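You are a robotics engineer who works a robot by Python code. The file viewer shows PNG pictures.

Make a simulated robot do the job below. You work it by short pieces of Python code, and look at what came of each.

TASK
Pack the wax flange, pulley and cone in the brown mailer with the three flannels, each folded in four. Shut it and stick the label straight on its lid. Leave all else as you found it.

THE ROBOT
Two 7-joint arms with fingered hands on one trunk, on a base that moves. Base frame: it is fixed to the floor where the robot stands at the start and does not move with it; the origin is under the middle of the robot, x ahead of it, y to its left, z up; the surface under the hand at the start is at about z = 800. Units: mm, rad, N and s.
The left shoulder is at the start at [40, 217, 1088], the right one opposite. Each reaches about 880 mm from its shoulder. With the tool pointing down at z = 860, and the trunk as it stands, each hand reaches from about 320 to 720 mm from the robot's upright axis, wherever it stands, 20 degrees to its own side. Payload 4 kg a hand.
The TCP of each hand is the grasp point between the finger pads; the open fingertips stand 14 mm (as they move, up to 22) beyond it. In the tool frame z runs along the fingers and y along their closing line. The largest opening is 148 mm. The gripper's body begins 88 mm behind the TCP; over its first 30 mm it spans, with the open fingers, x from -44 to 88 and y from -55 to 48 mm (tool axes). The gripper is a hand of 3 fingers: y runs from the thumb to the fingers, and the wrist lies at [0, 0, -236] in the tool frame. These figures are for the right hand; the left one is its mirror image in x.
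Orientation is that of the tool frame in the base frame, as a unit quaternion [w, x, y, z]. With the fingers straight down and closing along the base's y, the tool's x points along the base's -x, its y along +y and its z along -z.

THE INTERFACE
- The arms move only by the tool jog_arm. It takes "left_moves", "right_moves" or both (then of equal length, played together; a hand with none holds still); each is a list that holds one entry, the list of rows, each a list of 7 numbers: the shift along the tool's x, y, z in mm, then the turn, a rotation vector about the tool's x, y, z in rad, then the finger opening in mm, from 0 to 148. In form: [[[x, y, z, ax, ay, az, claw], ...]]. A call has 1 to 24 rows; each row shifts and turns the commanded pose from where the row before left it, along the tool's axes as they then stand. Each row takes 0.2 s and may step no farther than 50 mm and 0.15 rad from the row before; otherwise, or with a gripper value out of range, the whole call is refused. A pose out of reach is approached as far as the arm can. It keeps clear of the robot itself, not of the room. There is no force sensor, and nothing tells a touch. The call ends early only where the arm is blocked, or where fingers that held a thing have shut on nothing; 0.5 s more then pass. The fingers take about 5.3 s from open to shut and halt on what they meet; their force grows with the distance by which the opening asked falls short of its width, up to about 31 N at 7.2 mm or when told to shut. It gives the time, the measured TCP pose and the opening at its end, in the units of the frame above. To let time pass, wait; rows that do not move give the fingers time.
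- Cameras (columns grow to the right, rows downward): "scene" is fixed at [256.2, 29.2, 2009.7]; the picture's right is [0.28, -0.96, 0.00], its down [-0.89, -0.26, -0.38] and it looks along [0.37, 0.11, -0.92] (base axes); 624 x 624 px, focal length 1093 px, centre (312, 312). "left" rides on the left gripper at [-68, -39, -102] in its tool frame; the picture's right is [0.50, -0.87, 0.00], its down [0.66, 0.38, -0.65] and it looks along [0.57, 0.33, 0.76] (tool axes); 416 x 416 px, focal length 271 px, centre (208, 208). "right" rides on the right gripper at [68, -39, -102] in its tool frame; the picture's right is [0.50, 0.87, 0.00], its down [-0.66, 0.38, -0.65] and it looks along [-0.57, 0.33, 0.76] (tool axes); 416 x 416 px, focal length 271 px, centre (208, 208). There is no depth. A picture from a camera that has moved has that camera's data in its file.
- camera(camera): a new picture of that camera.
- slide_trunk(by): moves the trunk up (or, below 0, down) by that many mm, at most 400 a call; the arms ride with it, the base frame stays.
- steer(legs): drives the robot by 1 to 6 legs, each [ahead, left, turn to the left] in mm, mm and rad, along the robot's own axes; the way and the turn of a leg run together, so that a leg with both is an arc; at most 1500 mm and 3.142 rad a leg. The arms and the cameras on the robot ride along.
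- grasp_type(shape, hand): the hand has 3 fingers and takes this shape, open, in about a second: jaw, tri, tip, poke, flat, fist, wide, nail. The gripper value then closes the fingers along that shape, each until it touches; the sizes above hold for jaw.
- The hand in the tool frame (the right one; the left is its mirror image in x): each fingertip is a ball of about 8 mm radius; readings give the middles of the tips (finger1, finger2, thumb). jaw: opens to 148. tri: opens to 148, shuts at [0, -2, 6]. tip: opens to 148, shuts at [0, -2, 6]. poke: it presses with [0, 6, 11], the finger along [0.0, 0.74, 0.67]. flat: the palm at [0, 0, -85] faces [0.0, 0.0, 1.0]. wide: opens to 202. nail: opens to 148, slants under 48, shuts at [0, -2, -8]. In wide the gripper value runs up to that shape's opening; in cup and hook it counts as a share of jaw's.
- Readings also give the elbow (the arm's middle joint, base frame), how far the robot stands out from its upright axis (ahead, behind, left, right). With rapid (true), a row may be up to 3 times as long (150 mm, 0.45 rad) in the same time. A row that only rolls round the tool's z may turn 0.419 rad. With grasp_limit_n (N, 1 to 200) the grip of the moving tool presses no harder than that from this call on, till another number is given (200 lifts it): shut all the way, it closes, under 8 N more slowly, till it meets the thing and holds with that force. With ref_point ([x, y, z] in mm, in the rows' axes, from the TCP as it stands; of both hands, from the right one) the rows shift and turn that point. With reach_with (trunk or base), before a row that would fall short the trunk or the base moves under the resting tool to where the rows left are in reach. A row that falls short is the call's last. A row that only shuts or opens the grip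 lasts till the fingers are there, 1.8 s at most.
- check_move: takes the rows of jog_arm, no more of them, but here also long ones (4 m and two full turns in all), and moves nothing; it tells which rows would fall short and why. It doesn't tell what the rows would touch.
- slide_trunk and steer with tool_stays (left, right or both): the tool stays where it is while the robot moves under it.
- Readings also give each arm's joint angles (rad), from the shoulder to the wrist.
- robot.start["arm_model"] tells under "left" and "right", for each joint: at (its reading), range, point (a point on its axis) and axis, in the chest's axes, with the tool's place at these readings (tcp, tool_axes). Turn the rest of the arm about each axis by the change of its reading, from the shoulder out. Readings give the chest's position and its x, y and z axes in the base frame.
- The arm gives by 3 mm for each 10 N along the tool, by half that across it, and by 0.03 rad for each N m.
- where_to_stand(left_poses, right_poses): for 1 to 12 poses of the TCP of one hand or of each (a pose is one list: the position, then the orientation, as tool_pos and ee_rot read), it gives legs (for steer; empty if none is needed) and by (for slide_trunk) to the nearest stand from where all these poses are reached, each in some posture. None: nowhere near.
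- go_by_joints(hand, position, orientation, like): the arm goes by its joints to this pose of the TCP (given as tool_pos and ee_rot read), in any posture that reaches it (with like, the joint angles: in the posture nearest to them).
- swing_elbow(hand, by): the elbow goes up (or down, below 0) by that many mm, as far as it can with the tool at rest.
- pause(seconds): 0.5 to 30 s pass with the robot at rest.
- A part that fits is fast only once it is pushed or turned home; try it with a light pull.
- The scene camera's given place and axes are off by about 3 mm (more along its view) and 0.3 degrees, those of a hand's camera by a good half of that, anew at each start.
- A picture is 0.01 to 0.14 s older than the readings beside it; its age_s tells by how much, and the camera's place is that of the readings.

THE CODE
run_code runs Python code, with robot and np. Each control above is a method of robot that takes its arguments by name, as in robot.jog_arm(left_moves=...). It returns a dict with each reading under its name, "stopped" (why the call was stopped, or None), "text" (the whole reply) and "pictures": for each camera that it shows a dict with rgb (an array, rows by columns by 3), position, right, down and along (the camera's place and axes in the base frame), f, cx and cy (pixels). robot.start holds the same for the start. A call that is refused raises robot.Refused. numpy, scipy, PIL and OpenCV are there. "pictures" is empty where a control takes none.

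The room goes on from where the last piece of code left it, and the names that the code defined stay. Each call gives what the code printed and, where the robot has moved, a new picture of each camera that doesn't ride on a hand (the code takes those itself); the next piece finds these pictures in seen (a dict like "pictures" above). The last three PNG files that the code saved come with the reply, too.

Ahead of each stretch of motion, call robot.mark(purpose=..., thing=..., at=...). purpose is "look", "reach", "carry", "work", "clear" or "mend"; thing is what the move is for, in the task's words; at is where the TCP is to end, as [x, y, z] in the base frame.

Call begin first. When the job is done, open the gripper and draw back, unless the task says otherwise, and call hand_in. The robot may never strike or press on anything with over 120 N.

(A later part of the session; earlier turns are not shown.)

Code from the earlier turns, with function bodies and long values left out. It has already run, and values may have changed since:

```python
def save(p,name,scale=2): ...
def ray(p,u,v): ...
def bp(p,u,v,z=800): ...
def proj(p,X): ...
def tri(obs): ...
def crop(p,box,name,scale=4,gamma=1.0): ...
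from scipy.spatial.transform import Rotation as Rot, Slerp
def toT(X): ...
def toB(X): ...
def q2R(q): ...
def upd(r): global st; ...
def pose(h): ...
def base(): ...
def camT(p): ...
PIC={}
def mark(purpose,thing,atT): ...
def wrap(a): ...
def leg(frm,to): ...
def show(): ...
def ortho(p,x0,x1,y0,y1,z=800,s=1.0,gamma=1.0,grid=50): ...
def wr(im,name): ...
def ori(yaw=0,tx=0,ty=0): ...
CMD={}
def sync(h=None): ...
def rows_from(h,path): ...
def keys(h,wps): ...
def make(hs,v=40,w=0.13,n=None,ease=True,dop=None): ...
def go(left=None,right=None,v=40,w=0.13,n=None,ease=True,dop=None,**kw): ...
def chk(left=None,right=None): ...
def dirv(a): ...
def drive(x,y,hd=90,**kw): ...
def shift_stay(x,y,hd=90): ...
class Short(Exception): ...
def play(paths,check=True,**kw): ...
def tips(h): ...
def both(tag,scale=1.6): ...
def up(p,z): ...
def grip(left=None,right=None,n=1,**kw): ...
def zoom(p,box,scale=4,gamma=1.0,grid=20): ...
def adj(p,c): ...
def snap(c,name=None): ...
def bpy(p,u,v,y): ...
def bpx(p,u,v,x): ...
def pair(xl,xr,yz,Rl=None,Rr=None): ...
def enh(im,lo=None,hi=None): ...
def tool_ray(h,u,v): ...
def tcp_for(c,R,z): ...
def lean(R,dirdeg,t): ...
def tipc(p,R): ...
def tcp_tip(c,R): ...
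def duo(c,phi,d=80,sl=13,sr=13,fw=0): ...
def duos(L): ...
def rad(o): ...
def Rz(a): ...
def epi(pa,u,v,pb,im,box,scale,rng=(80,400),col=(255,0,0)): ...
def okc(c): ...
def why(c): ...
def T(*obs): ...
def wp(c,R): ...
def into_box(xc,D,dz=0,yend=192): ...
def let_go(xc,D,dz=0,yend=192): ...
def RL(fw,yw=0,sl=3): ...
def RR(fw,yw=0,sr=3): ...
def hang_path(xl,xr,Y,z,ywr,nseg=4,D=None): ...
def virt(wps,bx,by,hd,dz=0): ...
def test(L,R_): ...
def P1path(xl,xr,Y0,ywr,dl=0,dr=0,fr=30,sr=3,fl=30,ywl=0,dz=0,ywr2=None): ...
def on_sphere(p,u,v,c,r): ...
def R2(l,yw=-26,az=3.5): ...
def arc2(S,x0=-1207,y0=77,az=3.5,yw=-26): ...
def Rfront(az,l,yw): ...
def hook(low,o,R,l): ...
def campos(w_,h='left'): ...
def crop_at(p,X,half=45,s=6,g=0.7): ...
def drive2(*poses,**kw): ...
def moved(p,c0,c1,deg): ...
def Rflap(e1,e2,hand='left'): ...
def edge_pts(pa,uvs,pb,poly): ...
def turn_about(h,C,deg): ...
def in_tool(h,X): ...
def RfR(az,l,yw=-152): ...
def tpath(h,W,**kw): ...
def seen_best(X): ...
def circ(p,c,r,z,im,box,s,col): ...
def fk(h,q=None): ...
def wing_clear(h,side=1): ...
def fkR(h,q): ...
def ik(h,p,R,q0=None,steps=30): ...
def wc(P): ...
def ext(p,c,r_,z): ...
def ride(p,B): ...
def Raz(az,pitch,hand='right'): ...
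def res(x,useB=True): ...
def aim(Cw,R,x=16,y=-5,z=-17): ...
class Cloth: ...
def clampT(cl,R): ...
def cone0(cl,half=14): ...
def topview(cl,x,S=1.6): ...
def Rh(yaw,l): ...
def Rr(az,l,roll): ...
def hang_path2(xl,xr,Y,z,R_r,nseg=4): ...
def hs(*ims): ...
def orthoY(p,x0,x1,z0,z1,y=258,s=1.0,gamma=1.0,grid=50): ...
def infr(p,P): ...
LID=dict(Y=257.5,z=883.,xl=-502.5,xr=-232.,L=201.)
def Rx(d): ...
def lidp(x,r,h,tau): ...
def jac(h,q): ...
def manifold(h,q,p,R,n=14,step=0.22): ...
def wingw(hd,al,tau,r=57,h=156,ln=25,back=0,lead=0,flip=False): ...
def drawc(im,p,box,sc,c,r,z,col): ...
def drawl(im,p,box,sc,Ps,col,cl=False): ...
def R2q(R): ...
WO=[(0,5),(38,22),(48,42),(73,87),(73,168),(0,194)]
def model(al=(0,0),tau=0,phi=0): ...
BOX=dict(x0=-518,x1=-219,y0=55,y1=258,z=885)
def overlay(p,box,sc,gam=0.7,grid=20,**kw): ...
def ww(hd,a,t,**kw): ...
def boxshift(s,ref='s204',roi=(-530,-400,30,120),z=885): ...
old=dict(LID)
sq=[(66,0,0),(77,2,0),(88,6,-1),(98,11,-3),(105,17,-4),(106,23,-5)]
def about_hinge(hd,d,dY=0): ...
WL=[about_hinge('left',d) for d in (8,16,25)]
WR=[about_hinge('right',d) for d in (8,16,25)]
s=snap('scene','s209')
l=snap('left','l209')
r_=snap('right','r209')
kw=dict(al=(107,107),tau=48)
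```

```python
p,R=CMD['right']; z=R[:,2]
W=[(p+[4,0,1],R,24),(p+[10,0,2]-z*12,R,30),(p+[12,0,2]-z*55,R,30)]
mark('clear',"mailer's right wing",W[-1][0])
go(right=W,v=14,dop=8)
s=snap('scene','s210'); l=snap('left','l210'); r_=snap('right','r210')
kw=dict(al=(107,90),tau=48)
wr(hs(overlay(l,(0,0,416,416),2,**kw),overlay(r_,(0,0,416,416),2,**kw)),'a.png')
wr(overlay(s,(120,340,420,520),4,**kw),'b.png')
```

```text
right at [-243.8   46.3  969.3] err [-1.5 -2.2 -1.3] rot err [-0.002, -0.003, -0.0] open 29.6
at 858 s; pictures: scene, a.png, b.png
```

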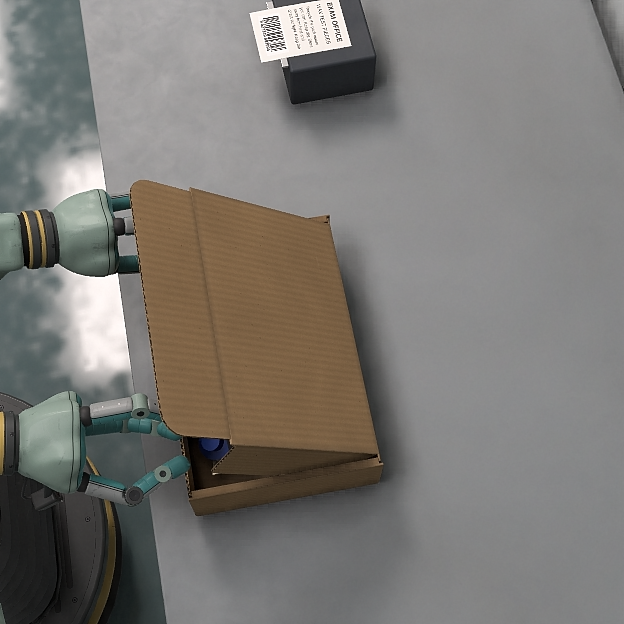

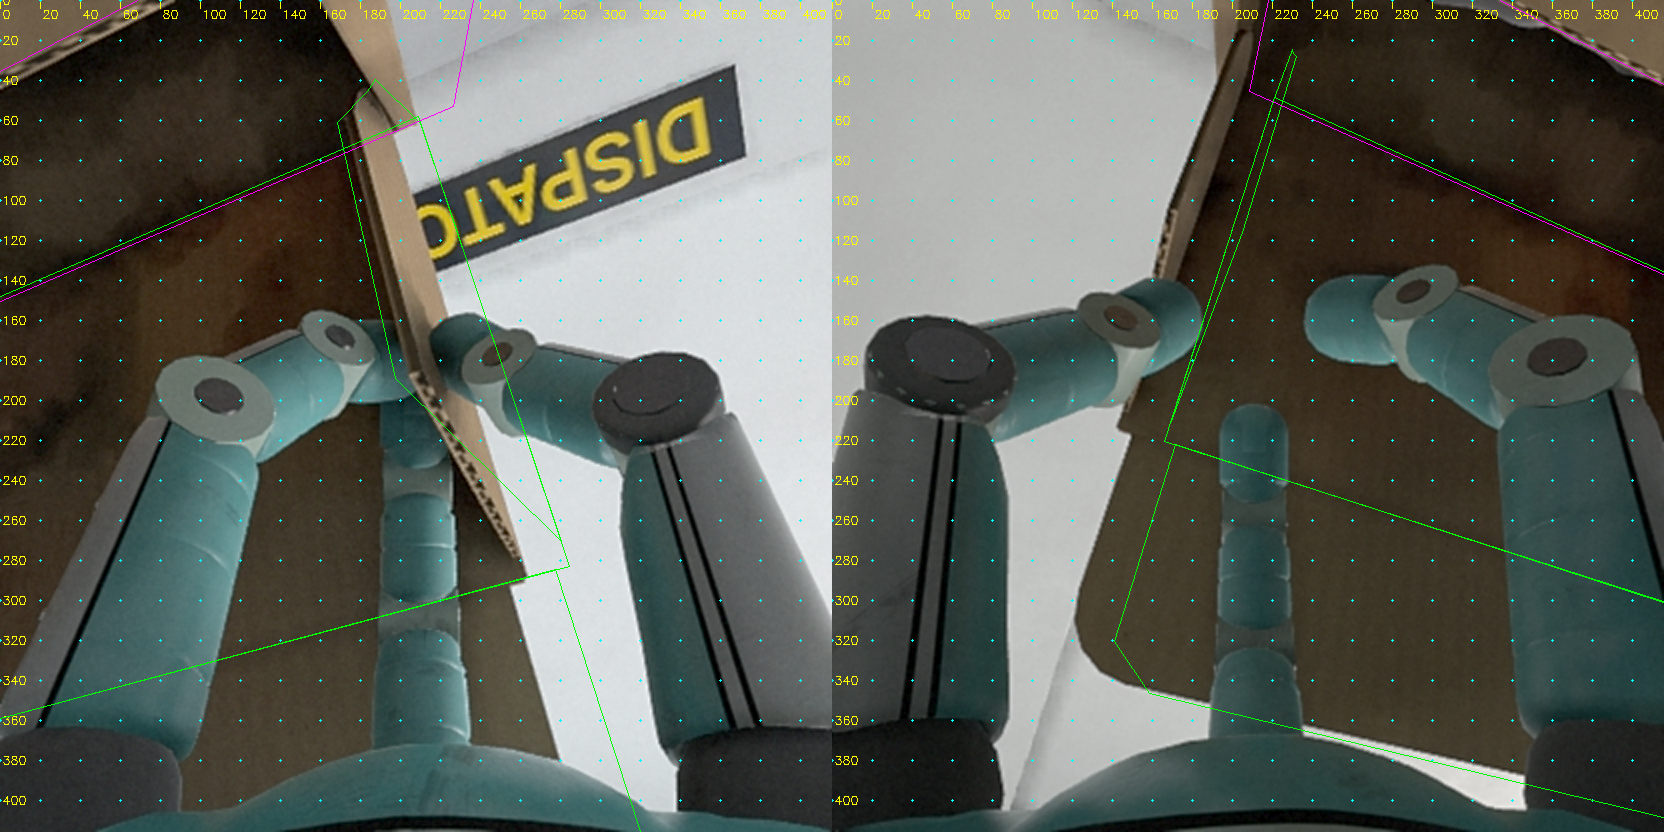

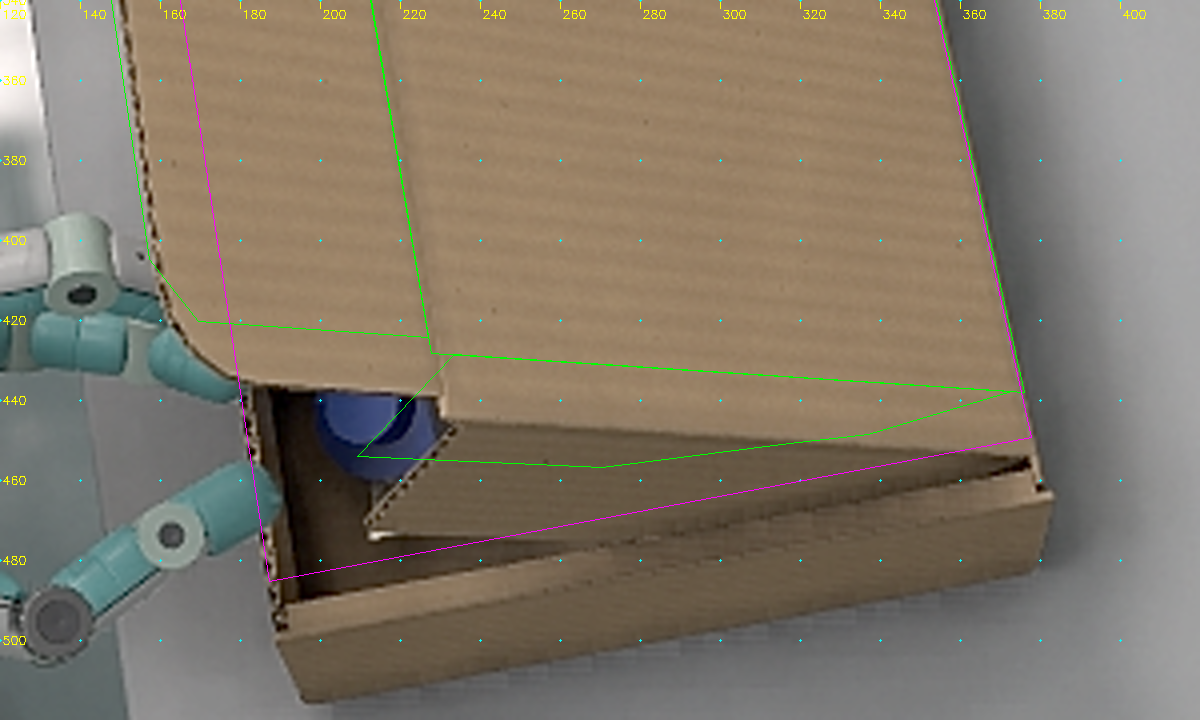

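```python
from scipy.optimize import least_squares
MB=dict(x=-353.,y=250.,yaw=0.,z=883.)   # hinge middle (inner face)
HW=135.5; LL=201.; FL=77.
def bx(p,M=None):
    M=M or MB; return np.array([M['x'],M['y'],M['z']])+Rz(M['yaw'])@np.array(p,float)
def lp(x,r,h,tau,M=None): return bx(Rx(tau)@np.array([x,-r,h]),M)
def fp(x,s_,tau,phi,n=0,M=None):
    sn,cs=np.sin(np.radians(phi)),np.cos(np.radians(phi)); return lp(x,s_*sn+n*cs,LL+s_*cs-n*sn,tau,M)   # n>0: inner side
def model2(tau,phi=0,al=(89,89),M=None):
    out=[]
    for sg,a in ((-1,al[0]),(1,al[1])):
        out.append([lp(sg*(HW+r*np.cos(np.radians(a))),r*np.sin(np.radians(a)),h,tau,M) for r,h in WO])
    out.append([lp(x,-3,h,tau,M) for x,h in ((-HW,0),(HW,0),(HW,LL),(-HW,LL))])
    out.append([fp(x,s_,tau,phi,-3,M) for x,s_ in ((-HW+4,0),(-HW+4,60),(-HW+9,72),(-HW+21,FL),(HW-21,FL),(HW-9,72),(HW-4,60),(HW-4,0))])
    return out
def rim(M=None): return [bx(p,M) for p in ((-149.5,-203,2),(149.5,-203,2),(149.5,2,2),(-149.5,2,2))]
def ov(p,box,sc,tau,phi=0,gam=0.7,grid=20,**kw):
    im=zoom(p,box,sc,gam,grid).copy()
    for P in model2(tau,phi,**kw): drawl(im,p,box,sc,P,(0,255,0),True)
    drawl(im,p,box,sc,rim(kw.get('M')),(255,0,255),True); return im
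wr(ov(s,(100,160,400,530),3,48),'a.png')
wr(hs(ov(l,(0,0,416,416),2,48),ov(r_,(0,0,416,416),2,48)),'b.png')
```

```text
at 858 s; pictures: a.png, b.png
```

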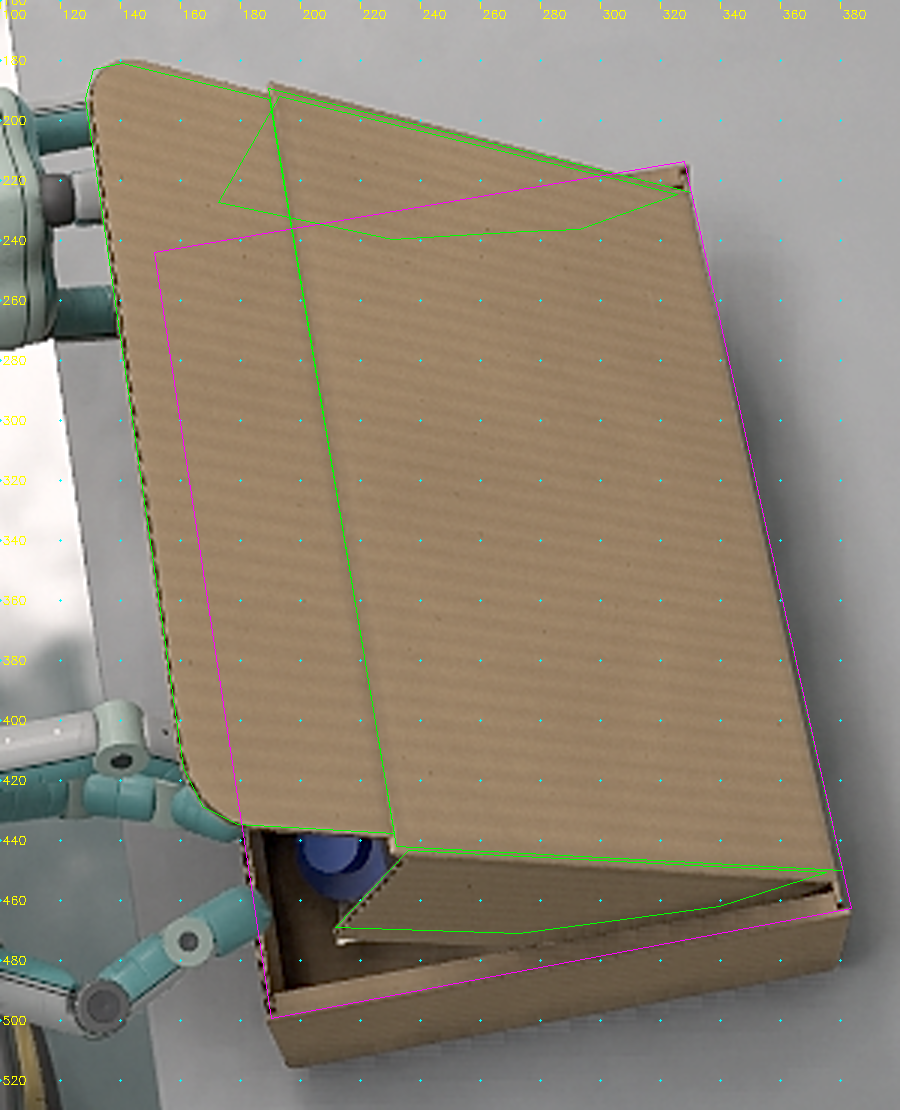

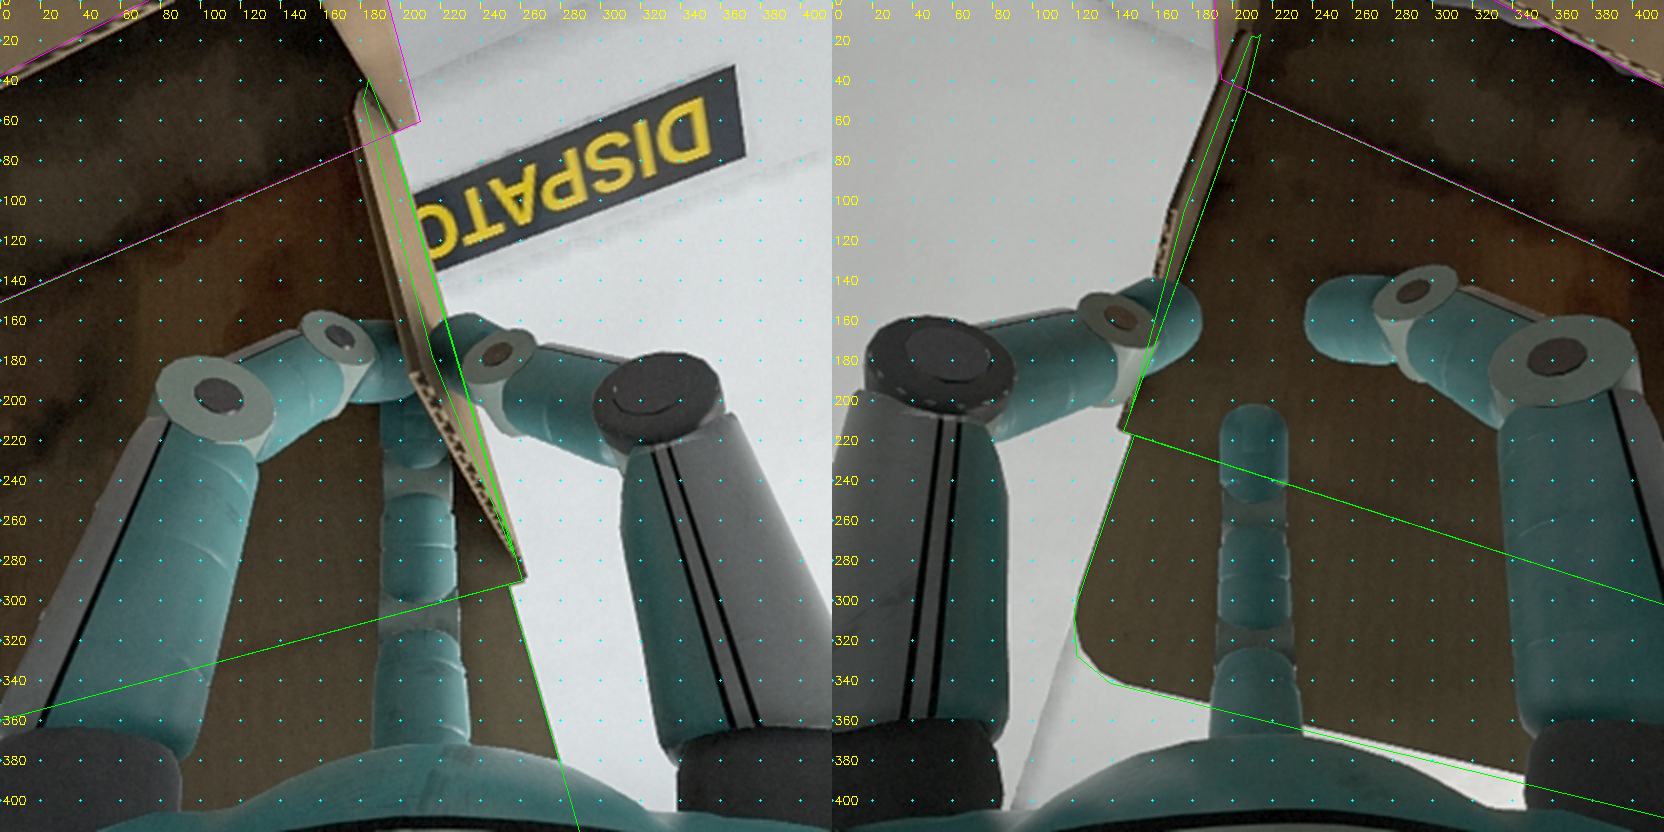

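```python
MB.update(x=-353.5)
def flw(x,tau,phi,rel=0,s_=63,psi=0,back=0,n=0):
    # rel: hand's lead over the flap (deg); psi: turn within the flap's plane
    R=Rz(MB['yaw'])@Rx(tau+phi+rel)@Rot.from_euler('y',-psi,degrees=True).as_matrix()@ori(0)
    return wp(fp(x,s_,tau,phi,n)-back*R[:,2],R)
p,R=CMD['right']
fs=[(48,0,0),(47,20,8),(46,40,10),(46,60,8),(46,80,-10),(46,100,-30),(46,112,-45)]
for x,psi in ((0,0),(-20,0),(-40,0),(-20,12),(0,20)):
    pre=flw(x,48,0,psi=psi,back=42)
    mid=((p+pre[0])/2+[0,-22,-12],Slerp([0,1],Rot.from_matrix([R,pre[1]]))(0.5).as_matrix())
    W=[mid,pre]+[flw(x,t,f,d,psi=psi) for t,f,d in fs]
    print(x,psi,np.round(pre[1][:,2],2),test(None,W),test(None,virt(W,base()[0],base()[1]-60,89.5)))
```

```text
0 0 [ 0.    0.74 -0.67] (False, [('right', 'row 2, 3 (row 2: joint 4 at its end (1 is at the shoulder); short by 8')]) (True, [])
-20 0 [ 0.    0.74 -0.67] (False, [('right', "row 2, 3 (row 2: the arm would meet the robot's body; short by 43.0 mm")]) (True, [])
-40 0 [ 0.    0.74 -0.67] (False, [('right', "row 2, 3, 5, 6, 7, 8, 9 (row 2: the arm would meet the robot's body; s")]) (False, [('right', 'row 5, 6, 7, 8, 9 (row 5: the arm would meet the other arm; short by 1')])
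-20 12 [ 0.21  0.73 -0.65] (False, [('right', "row 2, 3, 4, 5, 6, 7, 8, 9 (row 2: the arm would meet the robot's body")]) (False, [('right', 'row 4, 5, 6, 7, 8, 9 (row 4: the arm would meet the other arm; short b')])
0 20 [ 0.34  0.7  -0.63] (False, [('right', "row 2, 3, 4, 5, 6, 7, 8, 9 (row 2: the arm would meet the robot's body")]) (False, [('right', 'row 4, 5, 6, 7, 8, 9 (row 4: the arm would meet the other arm; short b')])
at 858 s; pictures: scene
```

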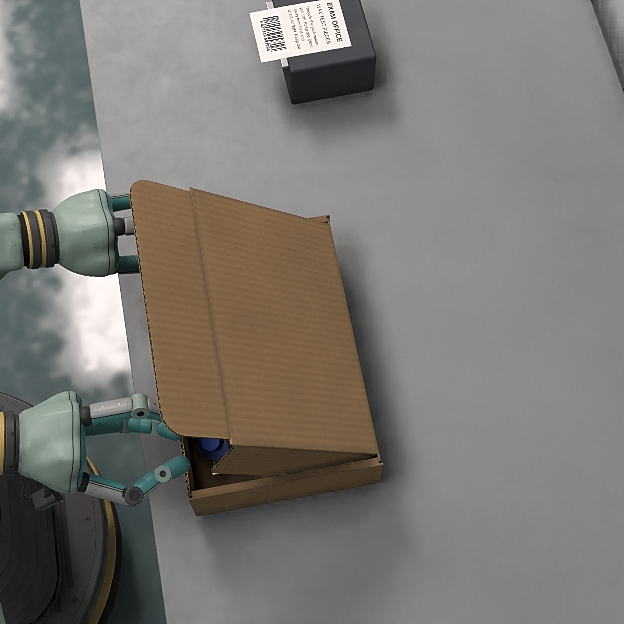

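```python
b=base()
mark('reach',"mailer's front flap",CMD['right'][0]+[0,-70,0])
r=drive(b[0],b[1]-70,np.degrees(b[2]),tool_stays='left'); print(r.get('stopped')); show()
s=snap('scene','s211'); l=snap('left','l211'); r_=snap('right','r211')
wr(ov(s,(100,160,400,530),3,48),'a.png')
wr(hs(ov(l,(0,0,416,416),2,48),ov(r_,(0,0,416,416),2,48)),'b.png')
```

```text
None
t 860.4 base [-359. -482.] 89.4 chest z 1279.1
left [-482.8   96.6  952. ] y [0.98 0.13 0.14] z [-0.08  0.95 -0.3 ] open 3.6 jaw q [0.806, 0.541, -1.471, 1.962, 0.143, -1.792, 0.717] elb [-734. -198. 1055.]
right [-243.8  -25.2  969.1] y [-0.98  0.13  0.14] z [ 0.08  0.95 -0.3 ] open 29.6 jaw q [0.651, 0.517, -1.548, 2.297, 0.192, -2.264, 0.846] elb [  15. -243. 1016.]
at 860 s; pictures: scene, a.png, b.png
```

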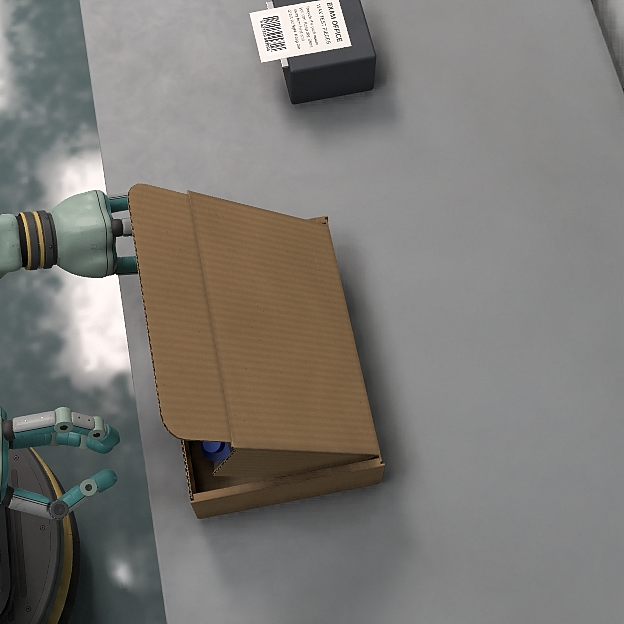

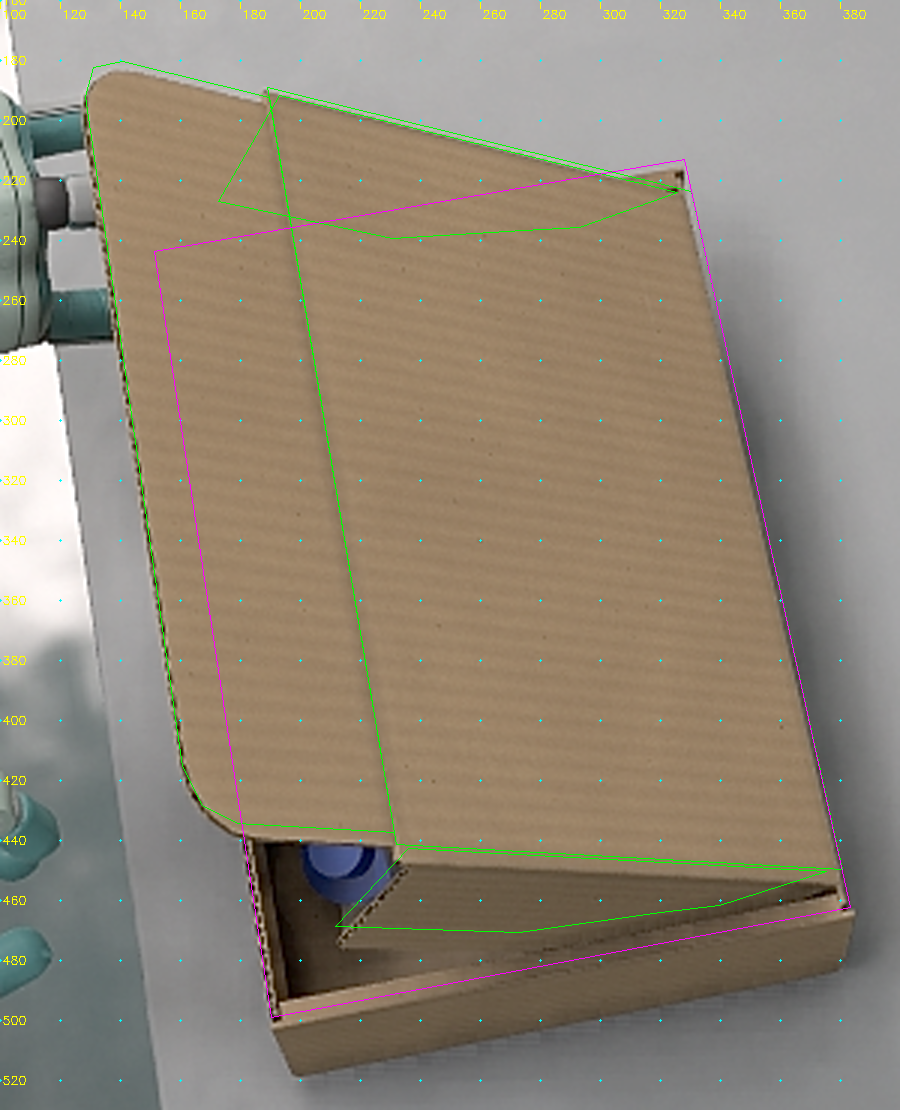

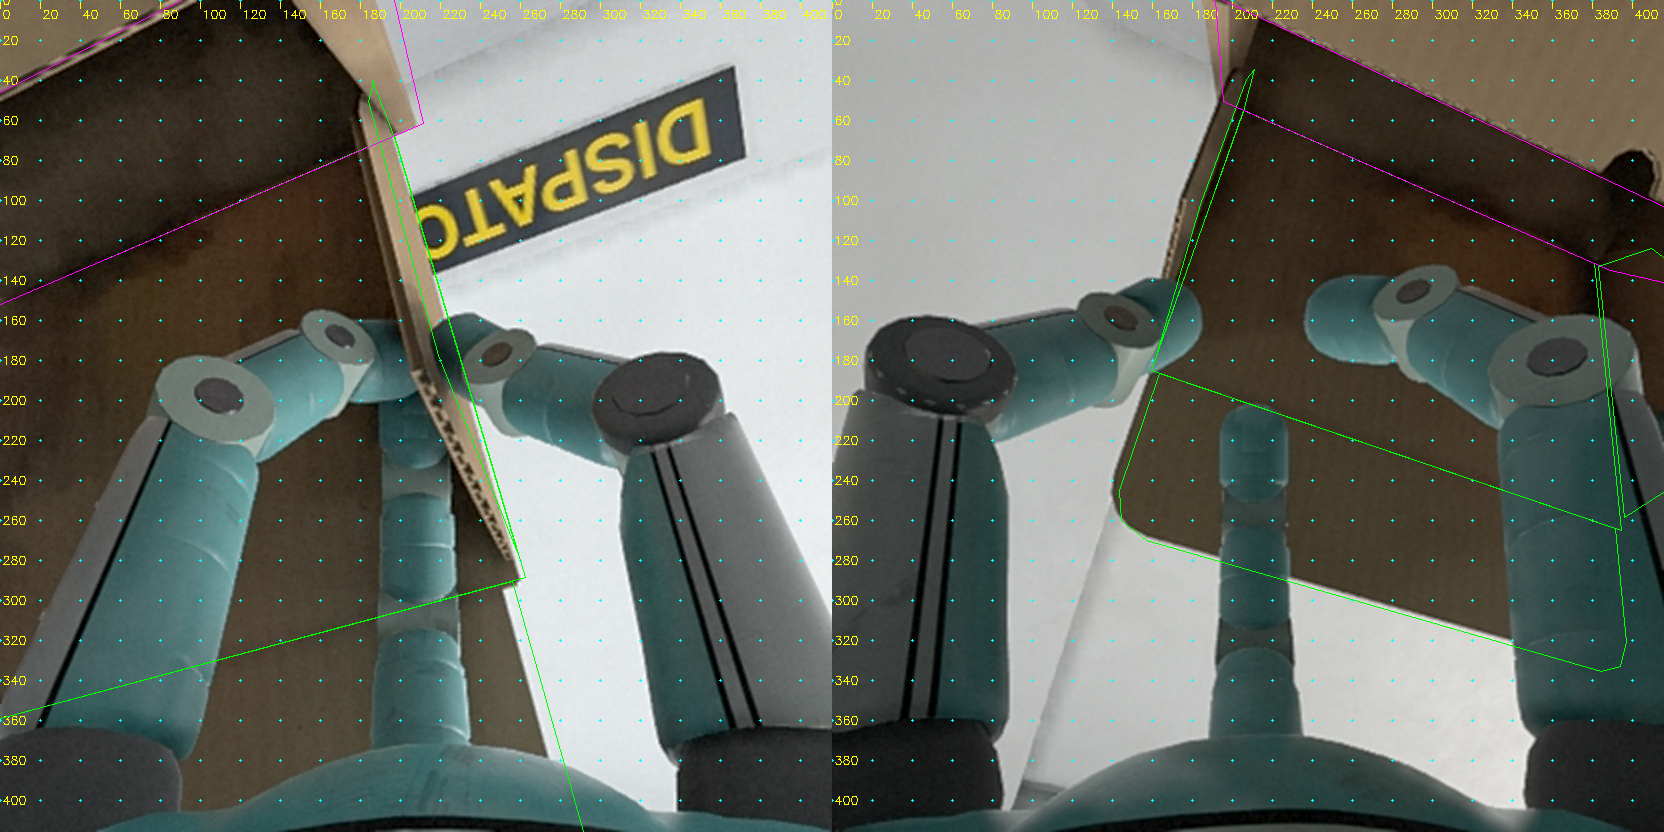

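```python
MB.update(x=-351,y=249,yaw=0.4)
p,R=CMD['right']; pre=flw(0,48.5,0,back=42)
Rm=Slerp([0,1],Rot.from_matrix([R,pre[1]]))(0.6).as_matrix()
W=[(np.array([-305,-18,1050.]),Rm,30),pre+(30,)]
mark('reach',"mailer's front flap",pre[0])
go(right=W,v=30)
s=snap('scene','s212'); r_=snap('right','r212')
wr(hs(ov(s,(40,160,400,530),2.25,48.5),ov(r_,(0,0,416,416),2,48.5)),'a.png')
```

```text
right at [-349.5   13.9 1088.9] err [-0.1 -0.1  0.7] rot err [0.002, -0.002, -0.001] open 29.6
at 865 s; pictures: scene, a.png
```

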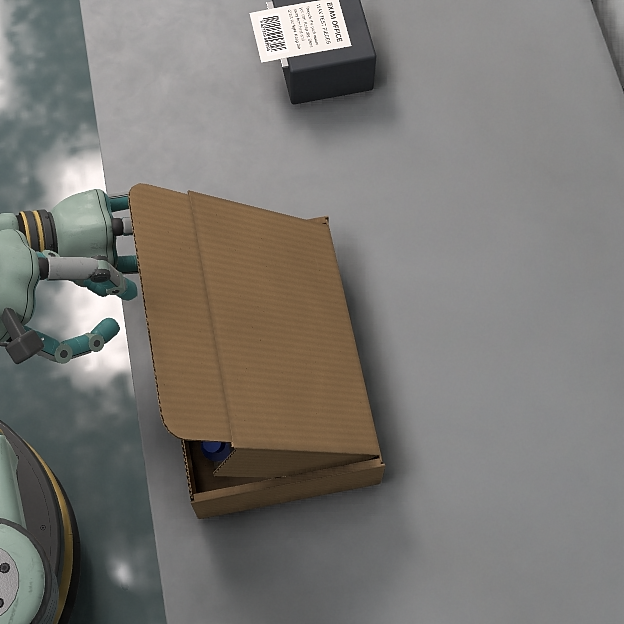

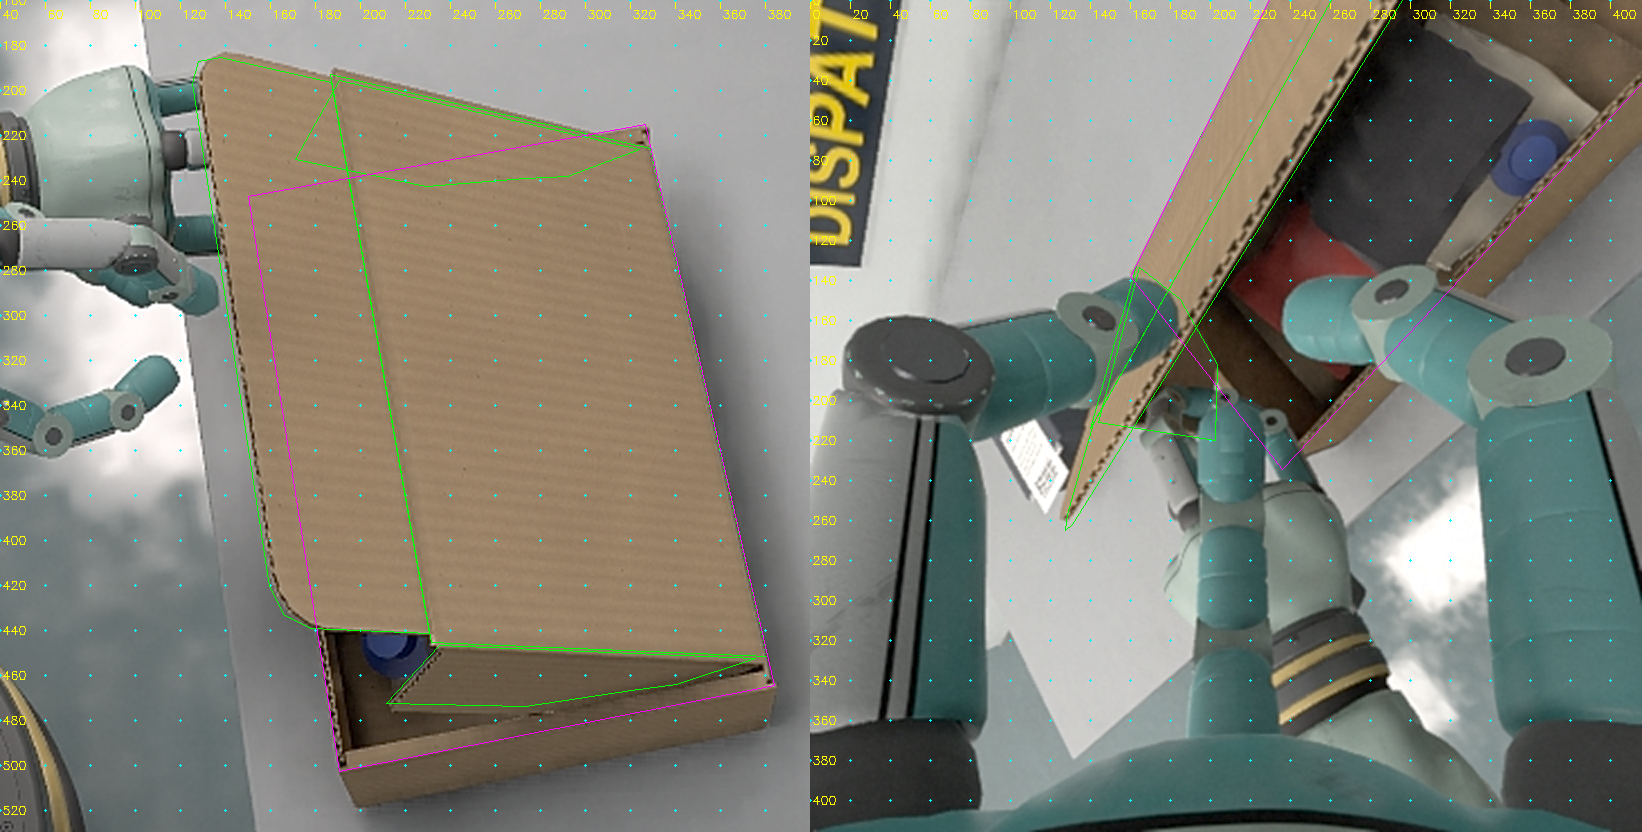

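```python
wr(zoom(r_,(250,0,416,150),6,0.6,20),'a.png')
wr(ortho(r_,-420,-190,30,230,z=840,s=4,gamma=0.6,grid=25),'b.png')
wr(hs(*[zoom(PIC[k],(170,400,330,490),3,0.6,20) for k in ('s206','s208','s209')]),'c.png')
print(r_['position'])
```

```text
[-283.87  -35.54 1184.85]
at 865 s; pictures: a.png, b.png, c.png
```

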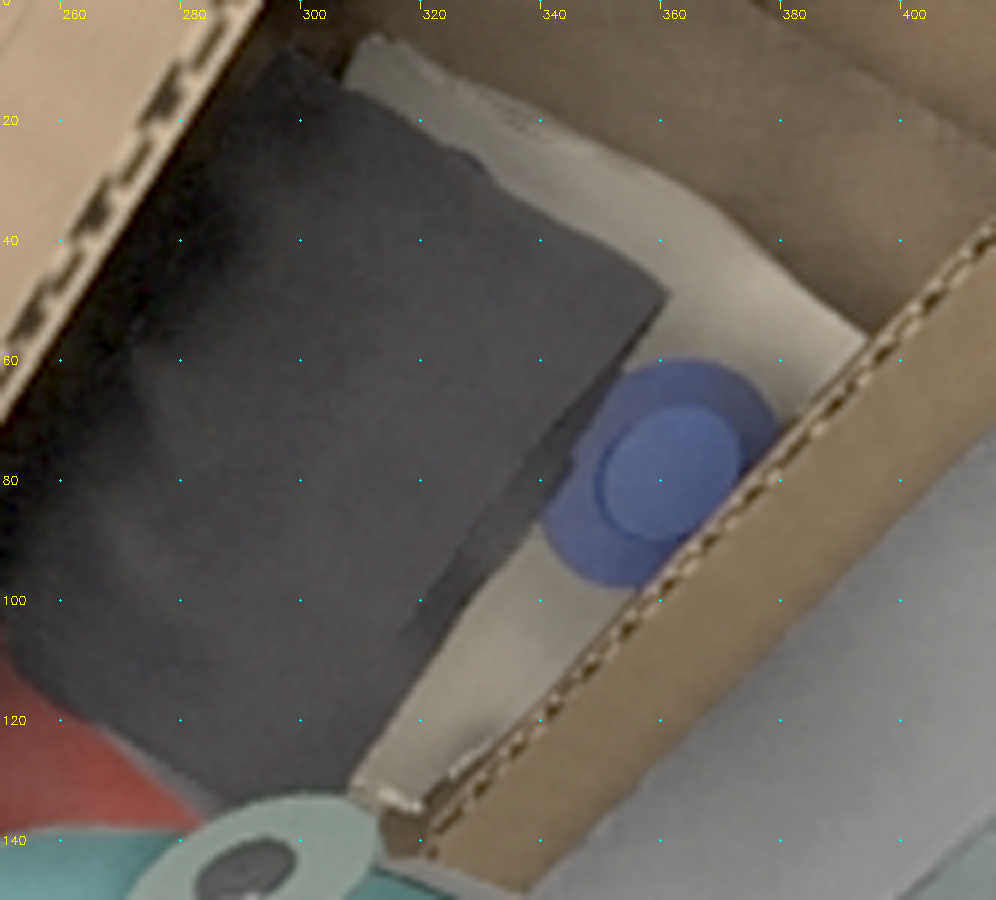

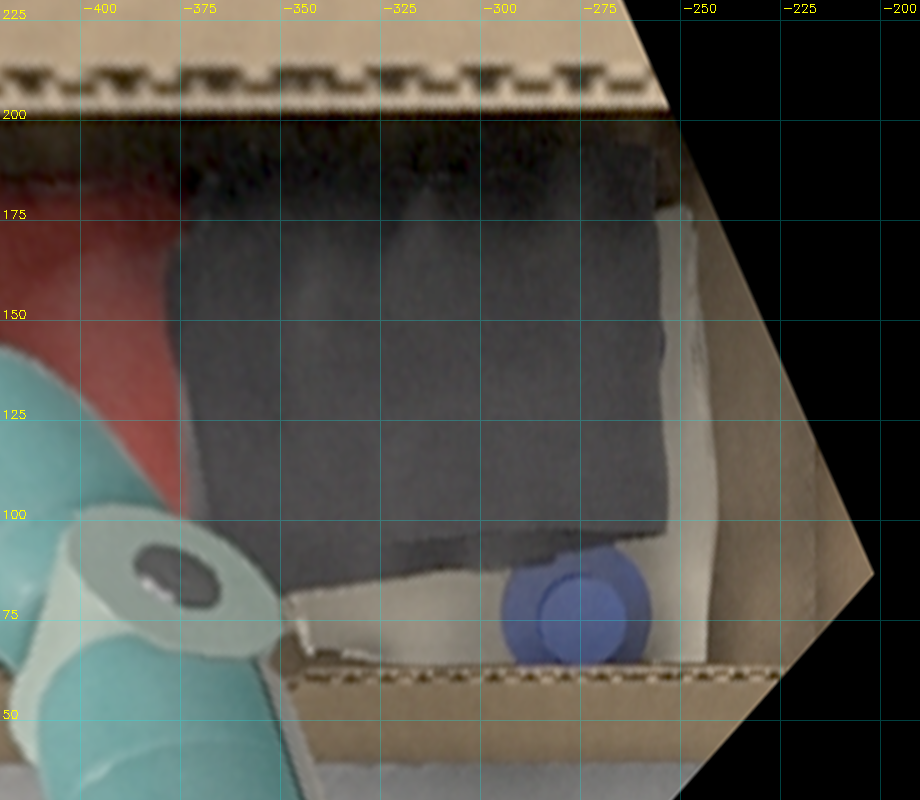

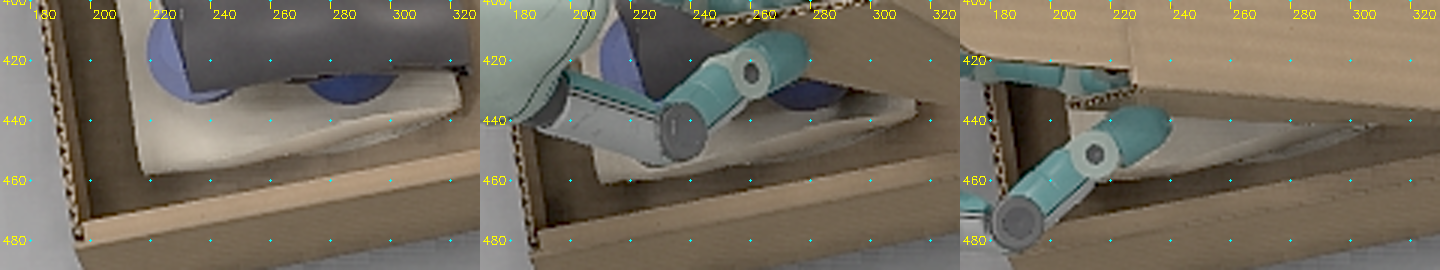

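```python
s=snap('scene','s213')
wr(hs(*[zoom(PIC[k],(180,420,250,490),5.5,0.5,10) for k in ('s210','s211','s212','s213')]),'a.png')
im=zoom(r_,(320,40,400,120),10,0.6,10).copy()
for c,rr,z in (((-275.5,83),20,822),((-275,75),10.5,840)): drawc(im,r_,(320,40,400,120),10,c,rr,z,(0,255,0))
wr(im,'b.png')
wr(zoom(PIC['s200'],(200,380,280,450),8,0.6,10),'c.png')
```

```text
at 865 s; pictures: a.png, b.png, c.png
```

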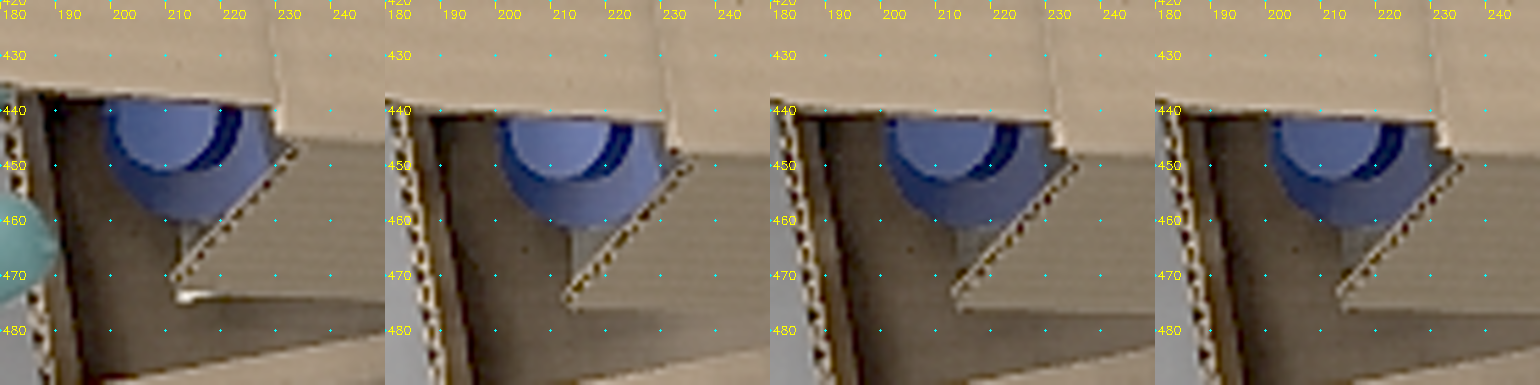

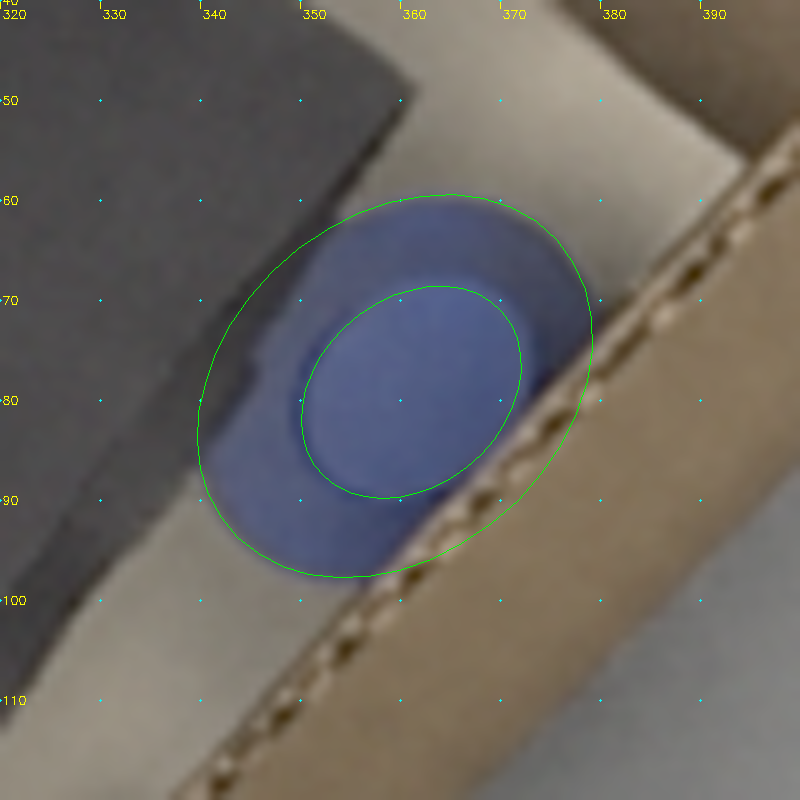

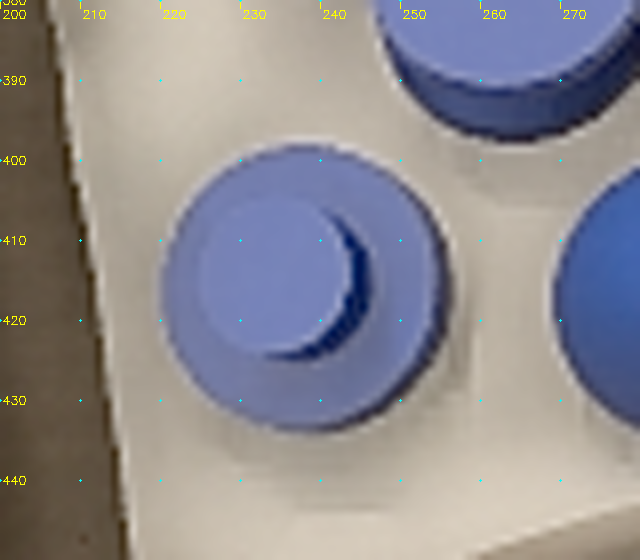

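```python
print(T((s,211.5,444),(r_,361,79)))
mark('reach',"mailer's front flap",flw(0,47.6,0)[0])
go(right=[flw(0,47.6,0,back=20)+(30,),flw(0,47.6,0)+(24,)],v=14)
grip(right=0,grasp_limit_n=22)
print(tips('right').round(1))
s=snap('scene','s214'); r_=snap('right','r214')
wr(hs(ov(s,(40,160,400,530),2.25,47.6),ov(r_,(0,0,416,416),2,47.6)),'a.png')
```

```text
[-274.   76.  834.] err 1.2 from left 242
[-273.68   76.17  834.18]
right at [-349.6   48.  1064.2] err [ 0.  -0.3  0.6] rot err [-0.003, -0.002, 0.001] open 24.2
right at [-349.7   48.3 1063.6] err [-0.1  0.   0. ] rot err [-0.002, 0.0, -0.0] open 2.8
[[-344.9   48.4 1057. ]
 [-355.    49.1 1057.7]
 [-349.5   58.1 1066.4]]
at 868 s; pictures: scene, a.png
```

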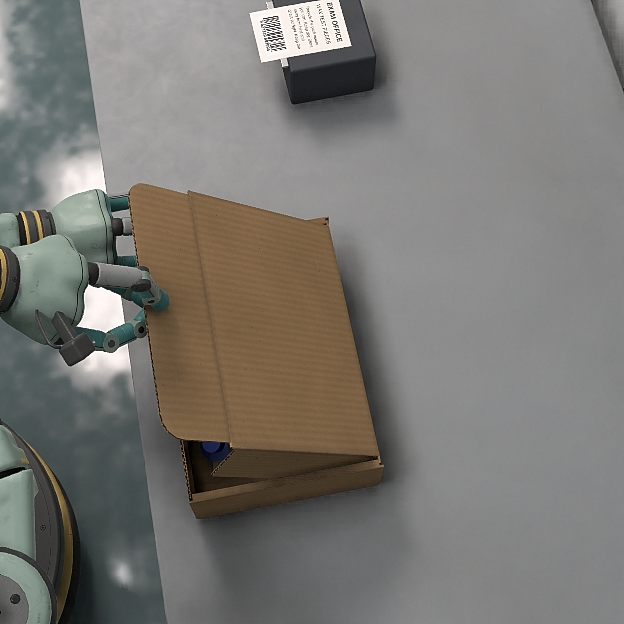

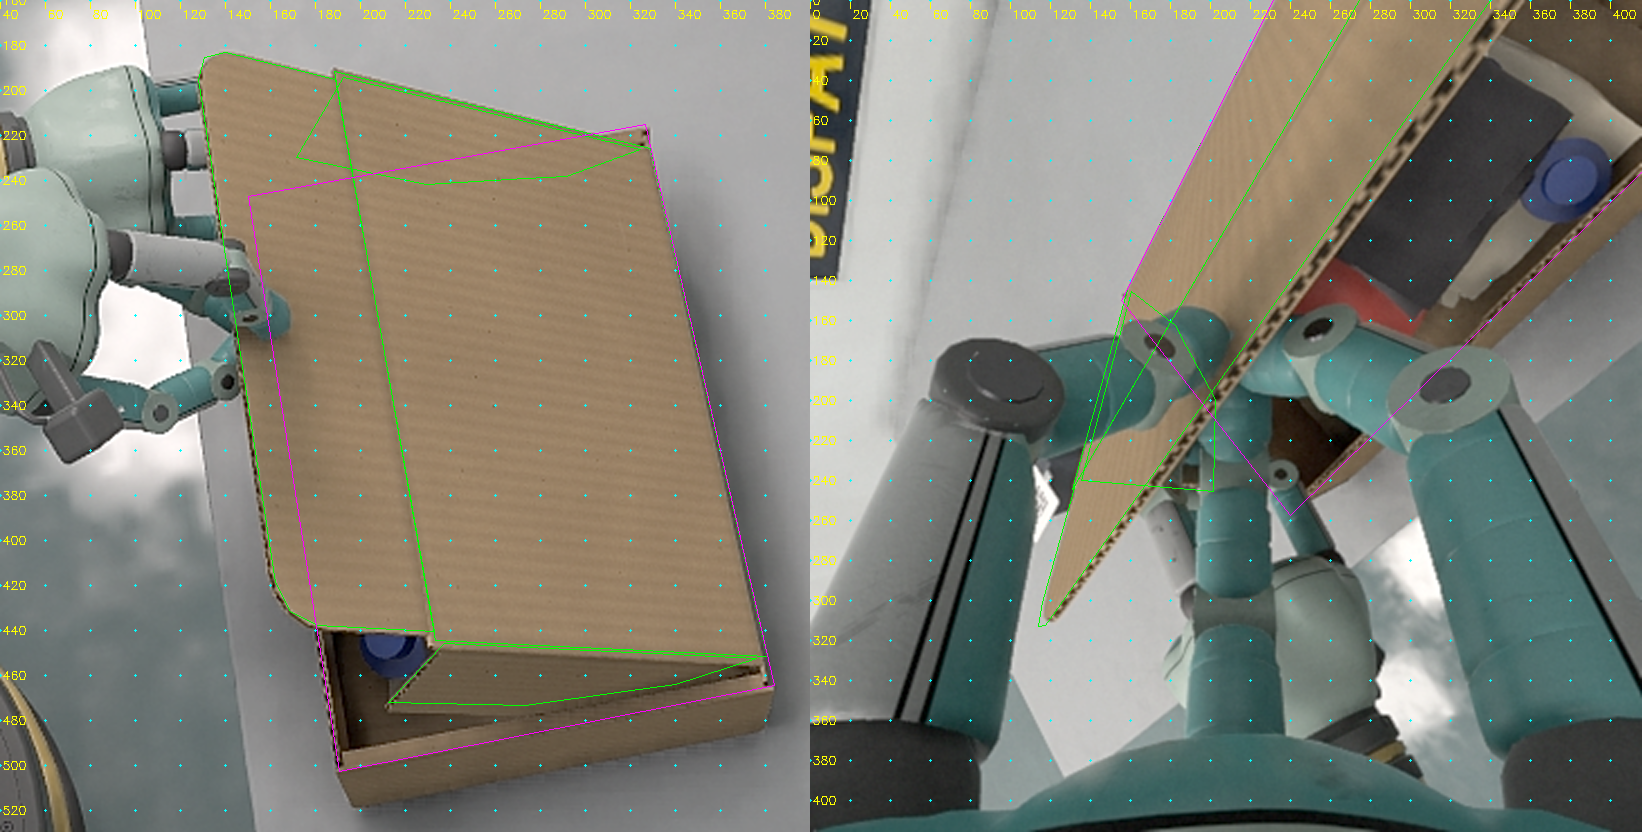

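```python
TIPC=np.array([[5,4,8.],[-5,4,8.],[0,-8,8.]])
def onlid(x,h,tau,R,gap=0):
    nrm=Rz(MB['yaw'])@Rx(tau)@np.array([0,1.,0]); C=lp(x,-3,h,tau)
    B=TIPC@R.T; k=np.argmin(B@nrm); return (C+nrm*(8+gap)-B[k],R)
def handpts(p,R,hd='left',o=0):
    sx=-1 if hd=='left' else 1; kn=53+o*0.17; P=[]
    for a in (-90,30,150):
        d=np.array([np.cos(np.radians(a)),np.sin(np.radians(a)),0])
        P+=[(d*(o+14)/2+[0,0,6],8),(d*kn+[0,0,-38],13),(d*(kn+(o+14)/2)/2+[0,0,-12],11),(d*42+[0,0,-88],13)]
    P+=[(np.array([sx*72,-41,-106.]),22)]+[(np.array([0,0,-z_]),48) for z_ in (125,160,200,236)]
    return [(p+R@q,r) for q,r in P]
def lidclear(w_,tau,hd='left',o=0,skip=(0,4,8)):
    nrm=Rz(MB['yaw'])@Rx(tau)@np.array([0,1.,0]); C=lp(0,-3,100,tau)
    return round(min((q-C)@nrm-r for i,(q,r) in enumerate(handpts(w_[0],w_[1],hd,o)) if i not in skip),1)
p,R=CMD['left']; z=R[:,2]
for h_c,tx,ty in ((95,20,0),(95,30,0),(110,20,0),(110,30,0),(110,30,-4)):
    Rp=ori(0,tx,ty); sl=Slerp([0,1],Rot.from_matrix([R,Rp]))
    e=onlid(0,h_c,47.6,Rp,1)
    W=[(p+[-2,0,0],R,22),(p+[-4,0,0]-z*14,R,28),(p+[-12,0,0]-z*52,R,28),(np.array([-580,35,1010.]),sl(0.3).as_matrix(),20),(np.array([-560,120,1080.]),sl(0.8).as_matrix(),10),(e[0]+[-50,10,60],Rp,0),e+(0,)]
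    print(h_c,tx,ty,np.round(e[0]),lidclear(e,47.6),test(W,None))
```

```text
95 20 0 [-349.  191.  965.] -0.7 (False, [('left ', 'row 7 (row 7: the arm is stretched; short by 25.0 mm and 0.0 rad; the ')])
95 30 0 [-350.  191.  965.] -4.6 (True, [])
110 20 0 [-349.  180.  975.] -0.7 (True, [])
110 30 0 [-350.  180.  975.] -4.6 (True, [])
110 30 -4 [-350.  180.  975.] -3.1 (False, [('left ', 'row 7 (row 7: the arm is stretched; short by 20.0 mm and 0.0 rad; the ')])
at 868 s; pictures: scene
```

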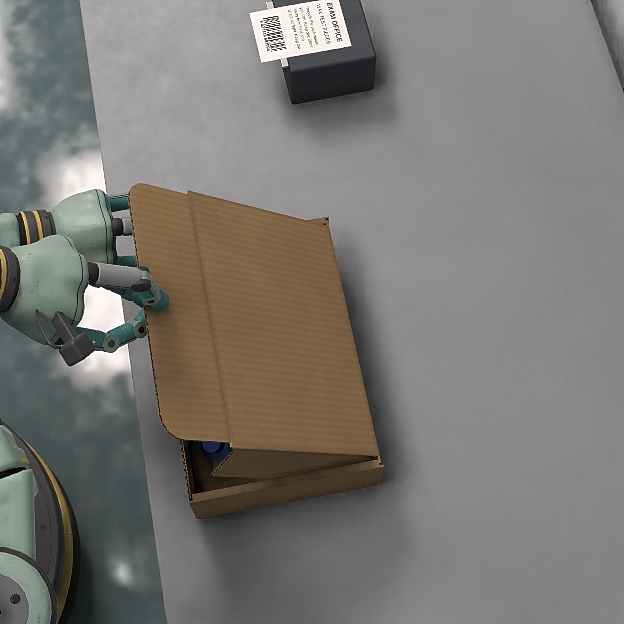

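```python
for yw in (0,-10,-20,-30): print(yw,lidclear(onlid(0,108,47.6,ori(yw,20,0),1),47.6))
Rp=ori(-18,20,0); sl=Slerp([0,1],Rot.from_matrix([R,Rp]))
e=onlid(0,110,47.6,Rp,2)
W=[(p+[-2,0,0],R,22),(p+[-4,0,0]-z*14,R,28),(p+[-12,0,0]-z*52,R,28)]
W2=[(np.array([-580,35,1010.]),sl(0.3).as_matrix(),20),(np.array([-560,120,1080.]),sl(0.8).as_matrix(),8),(e[0]+[-55,5,55],Rp,0),(e[0]+[-6,4,10],Rp,0)]
print(test(W+W2+[e],None))
mark('clear',"mailer's left wing",W[-1][0])
go(left=W,v=14,dop=8)
s=snap('scene','s215'); l=snap('left','l215')
wr(hs(ov(s,(40,160,400,530),2.25,47.6),ov(l,(0,0,416,416),2,47.6)),'a.png')
```

```text
0 -0.7
-10 1.5
-20 4.0
-30 1.6
(True, [])
left at [-490.9   48.9  967.2] err [-0.2  1.6 -0.5] rot err [0.002, -0.002, 0.0] open 28.4
at 871 s; pictures: scene, a.png
```

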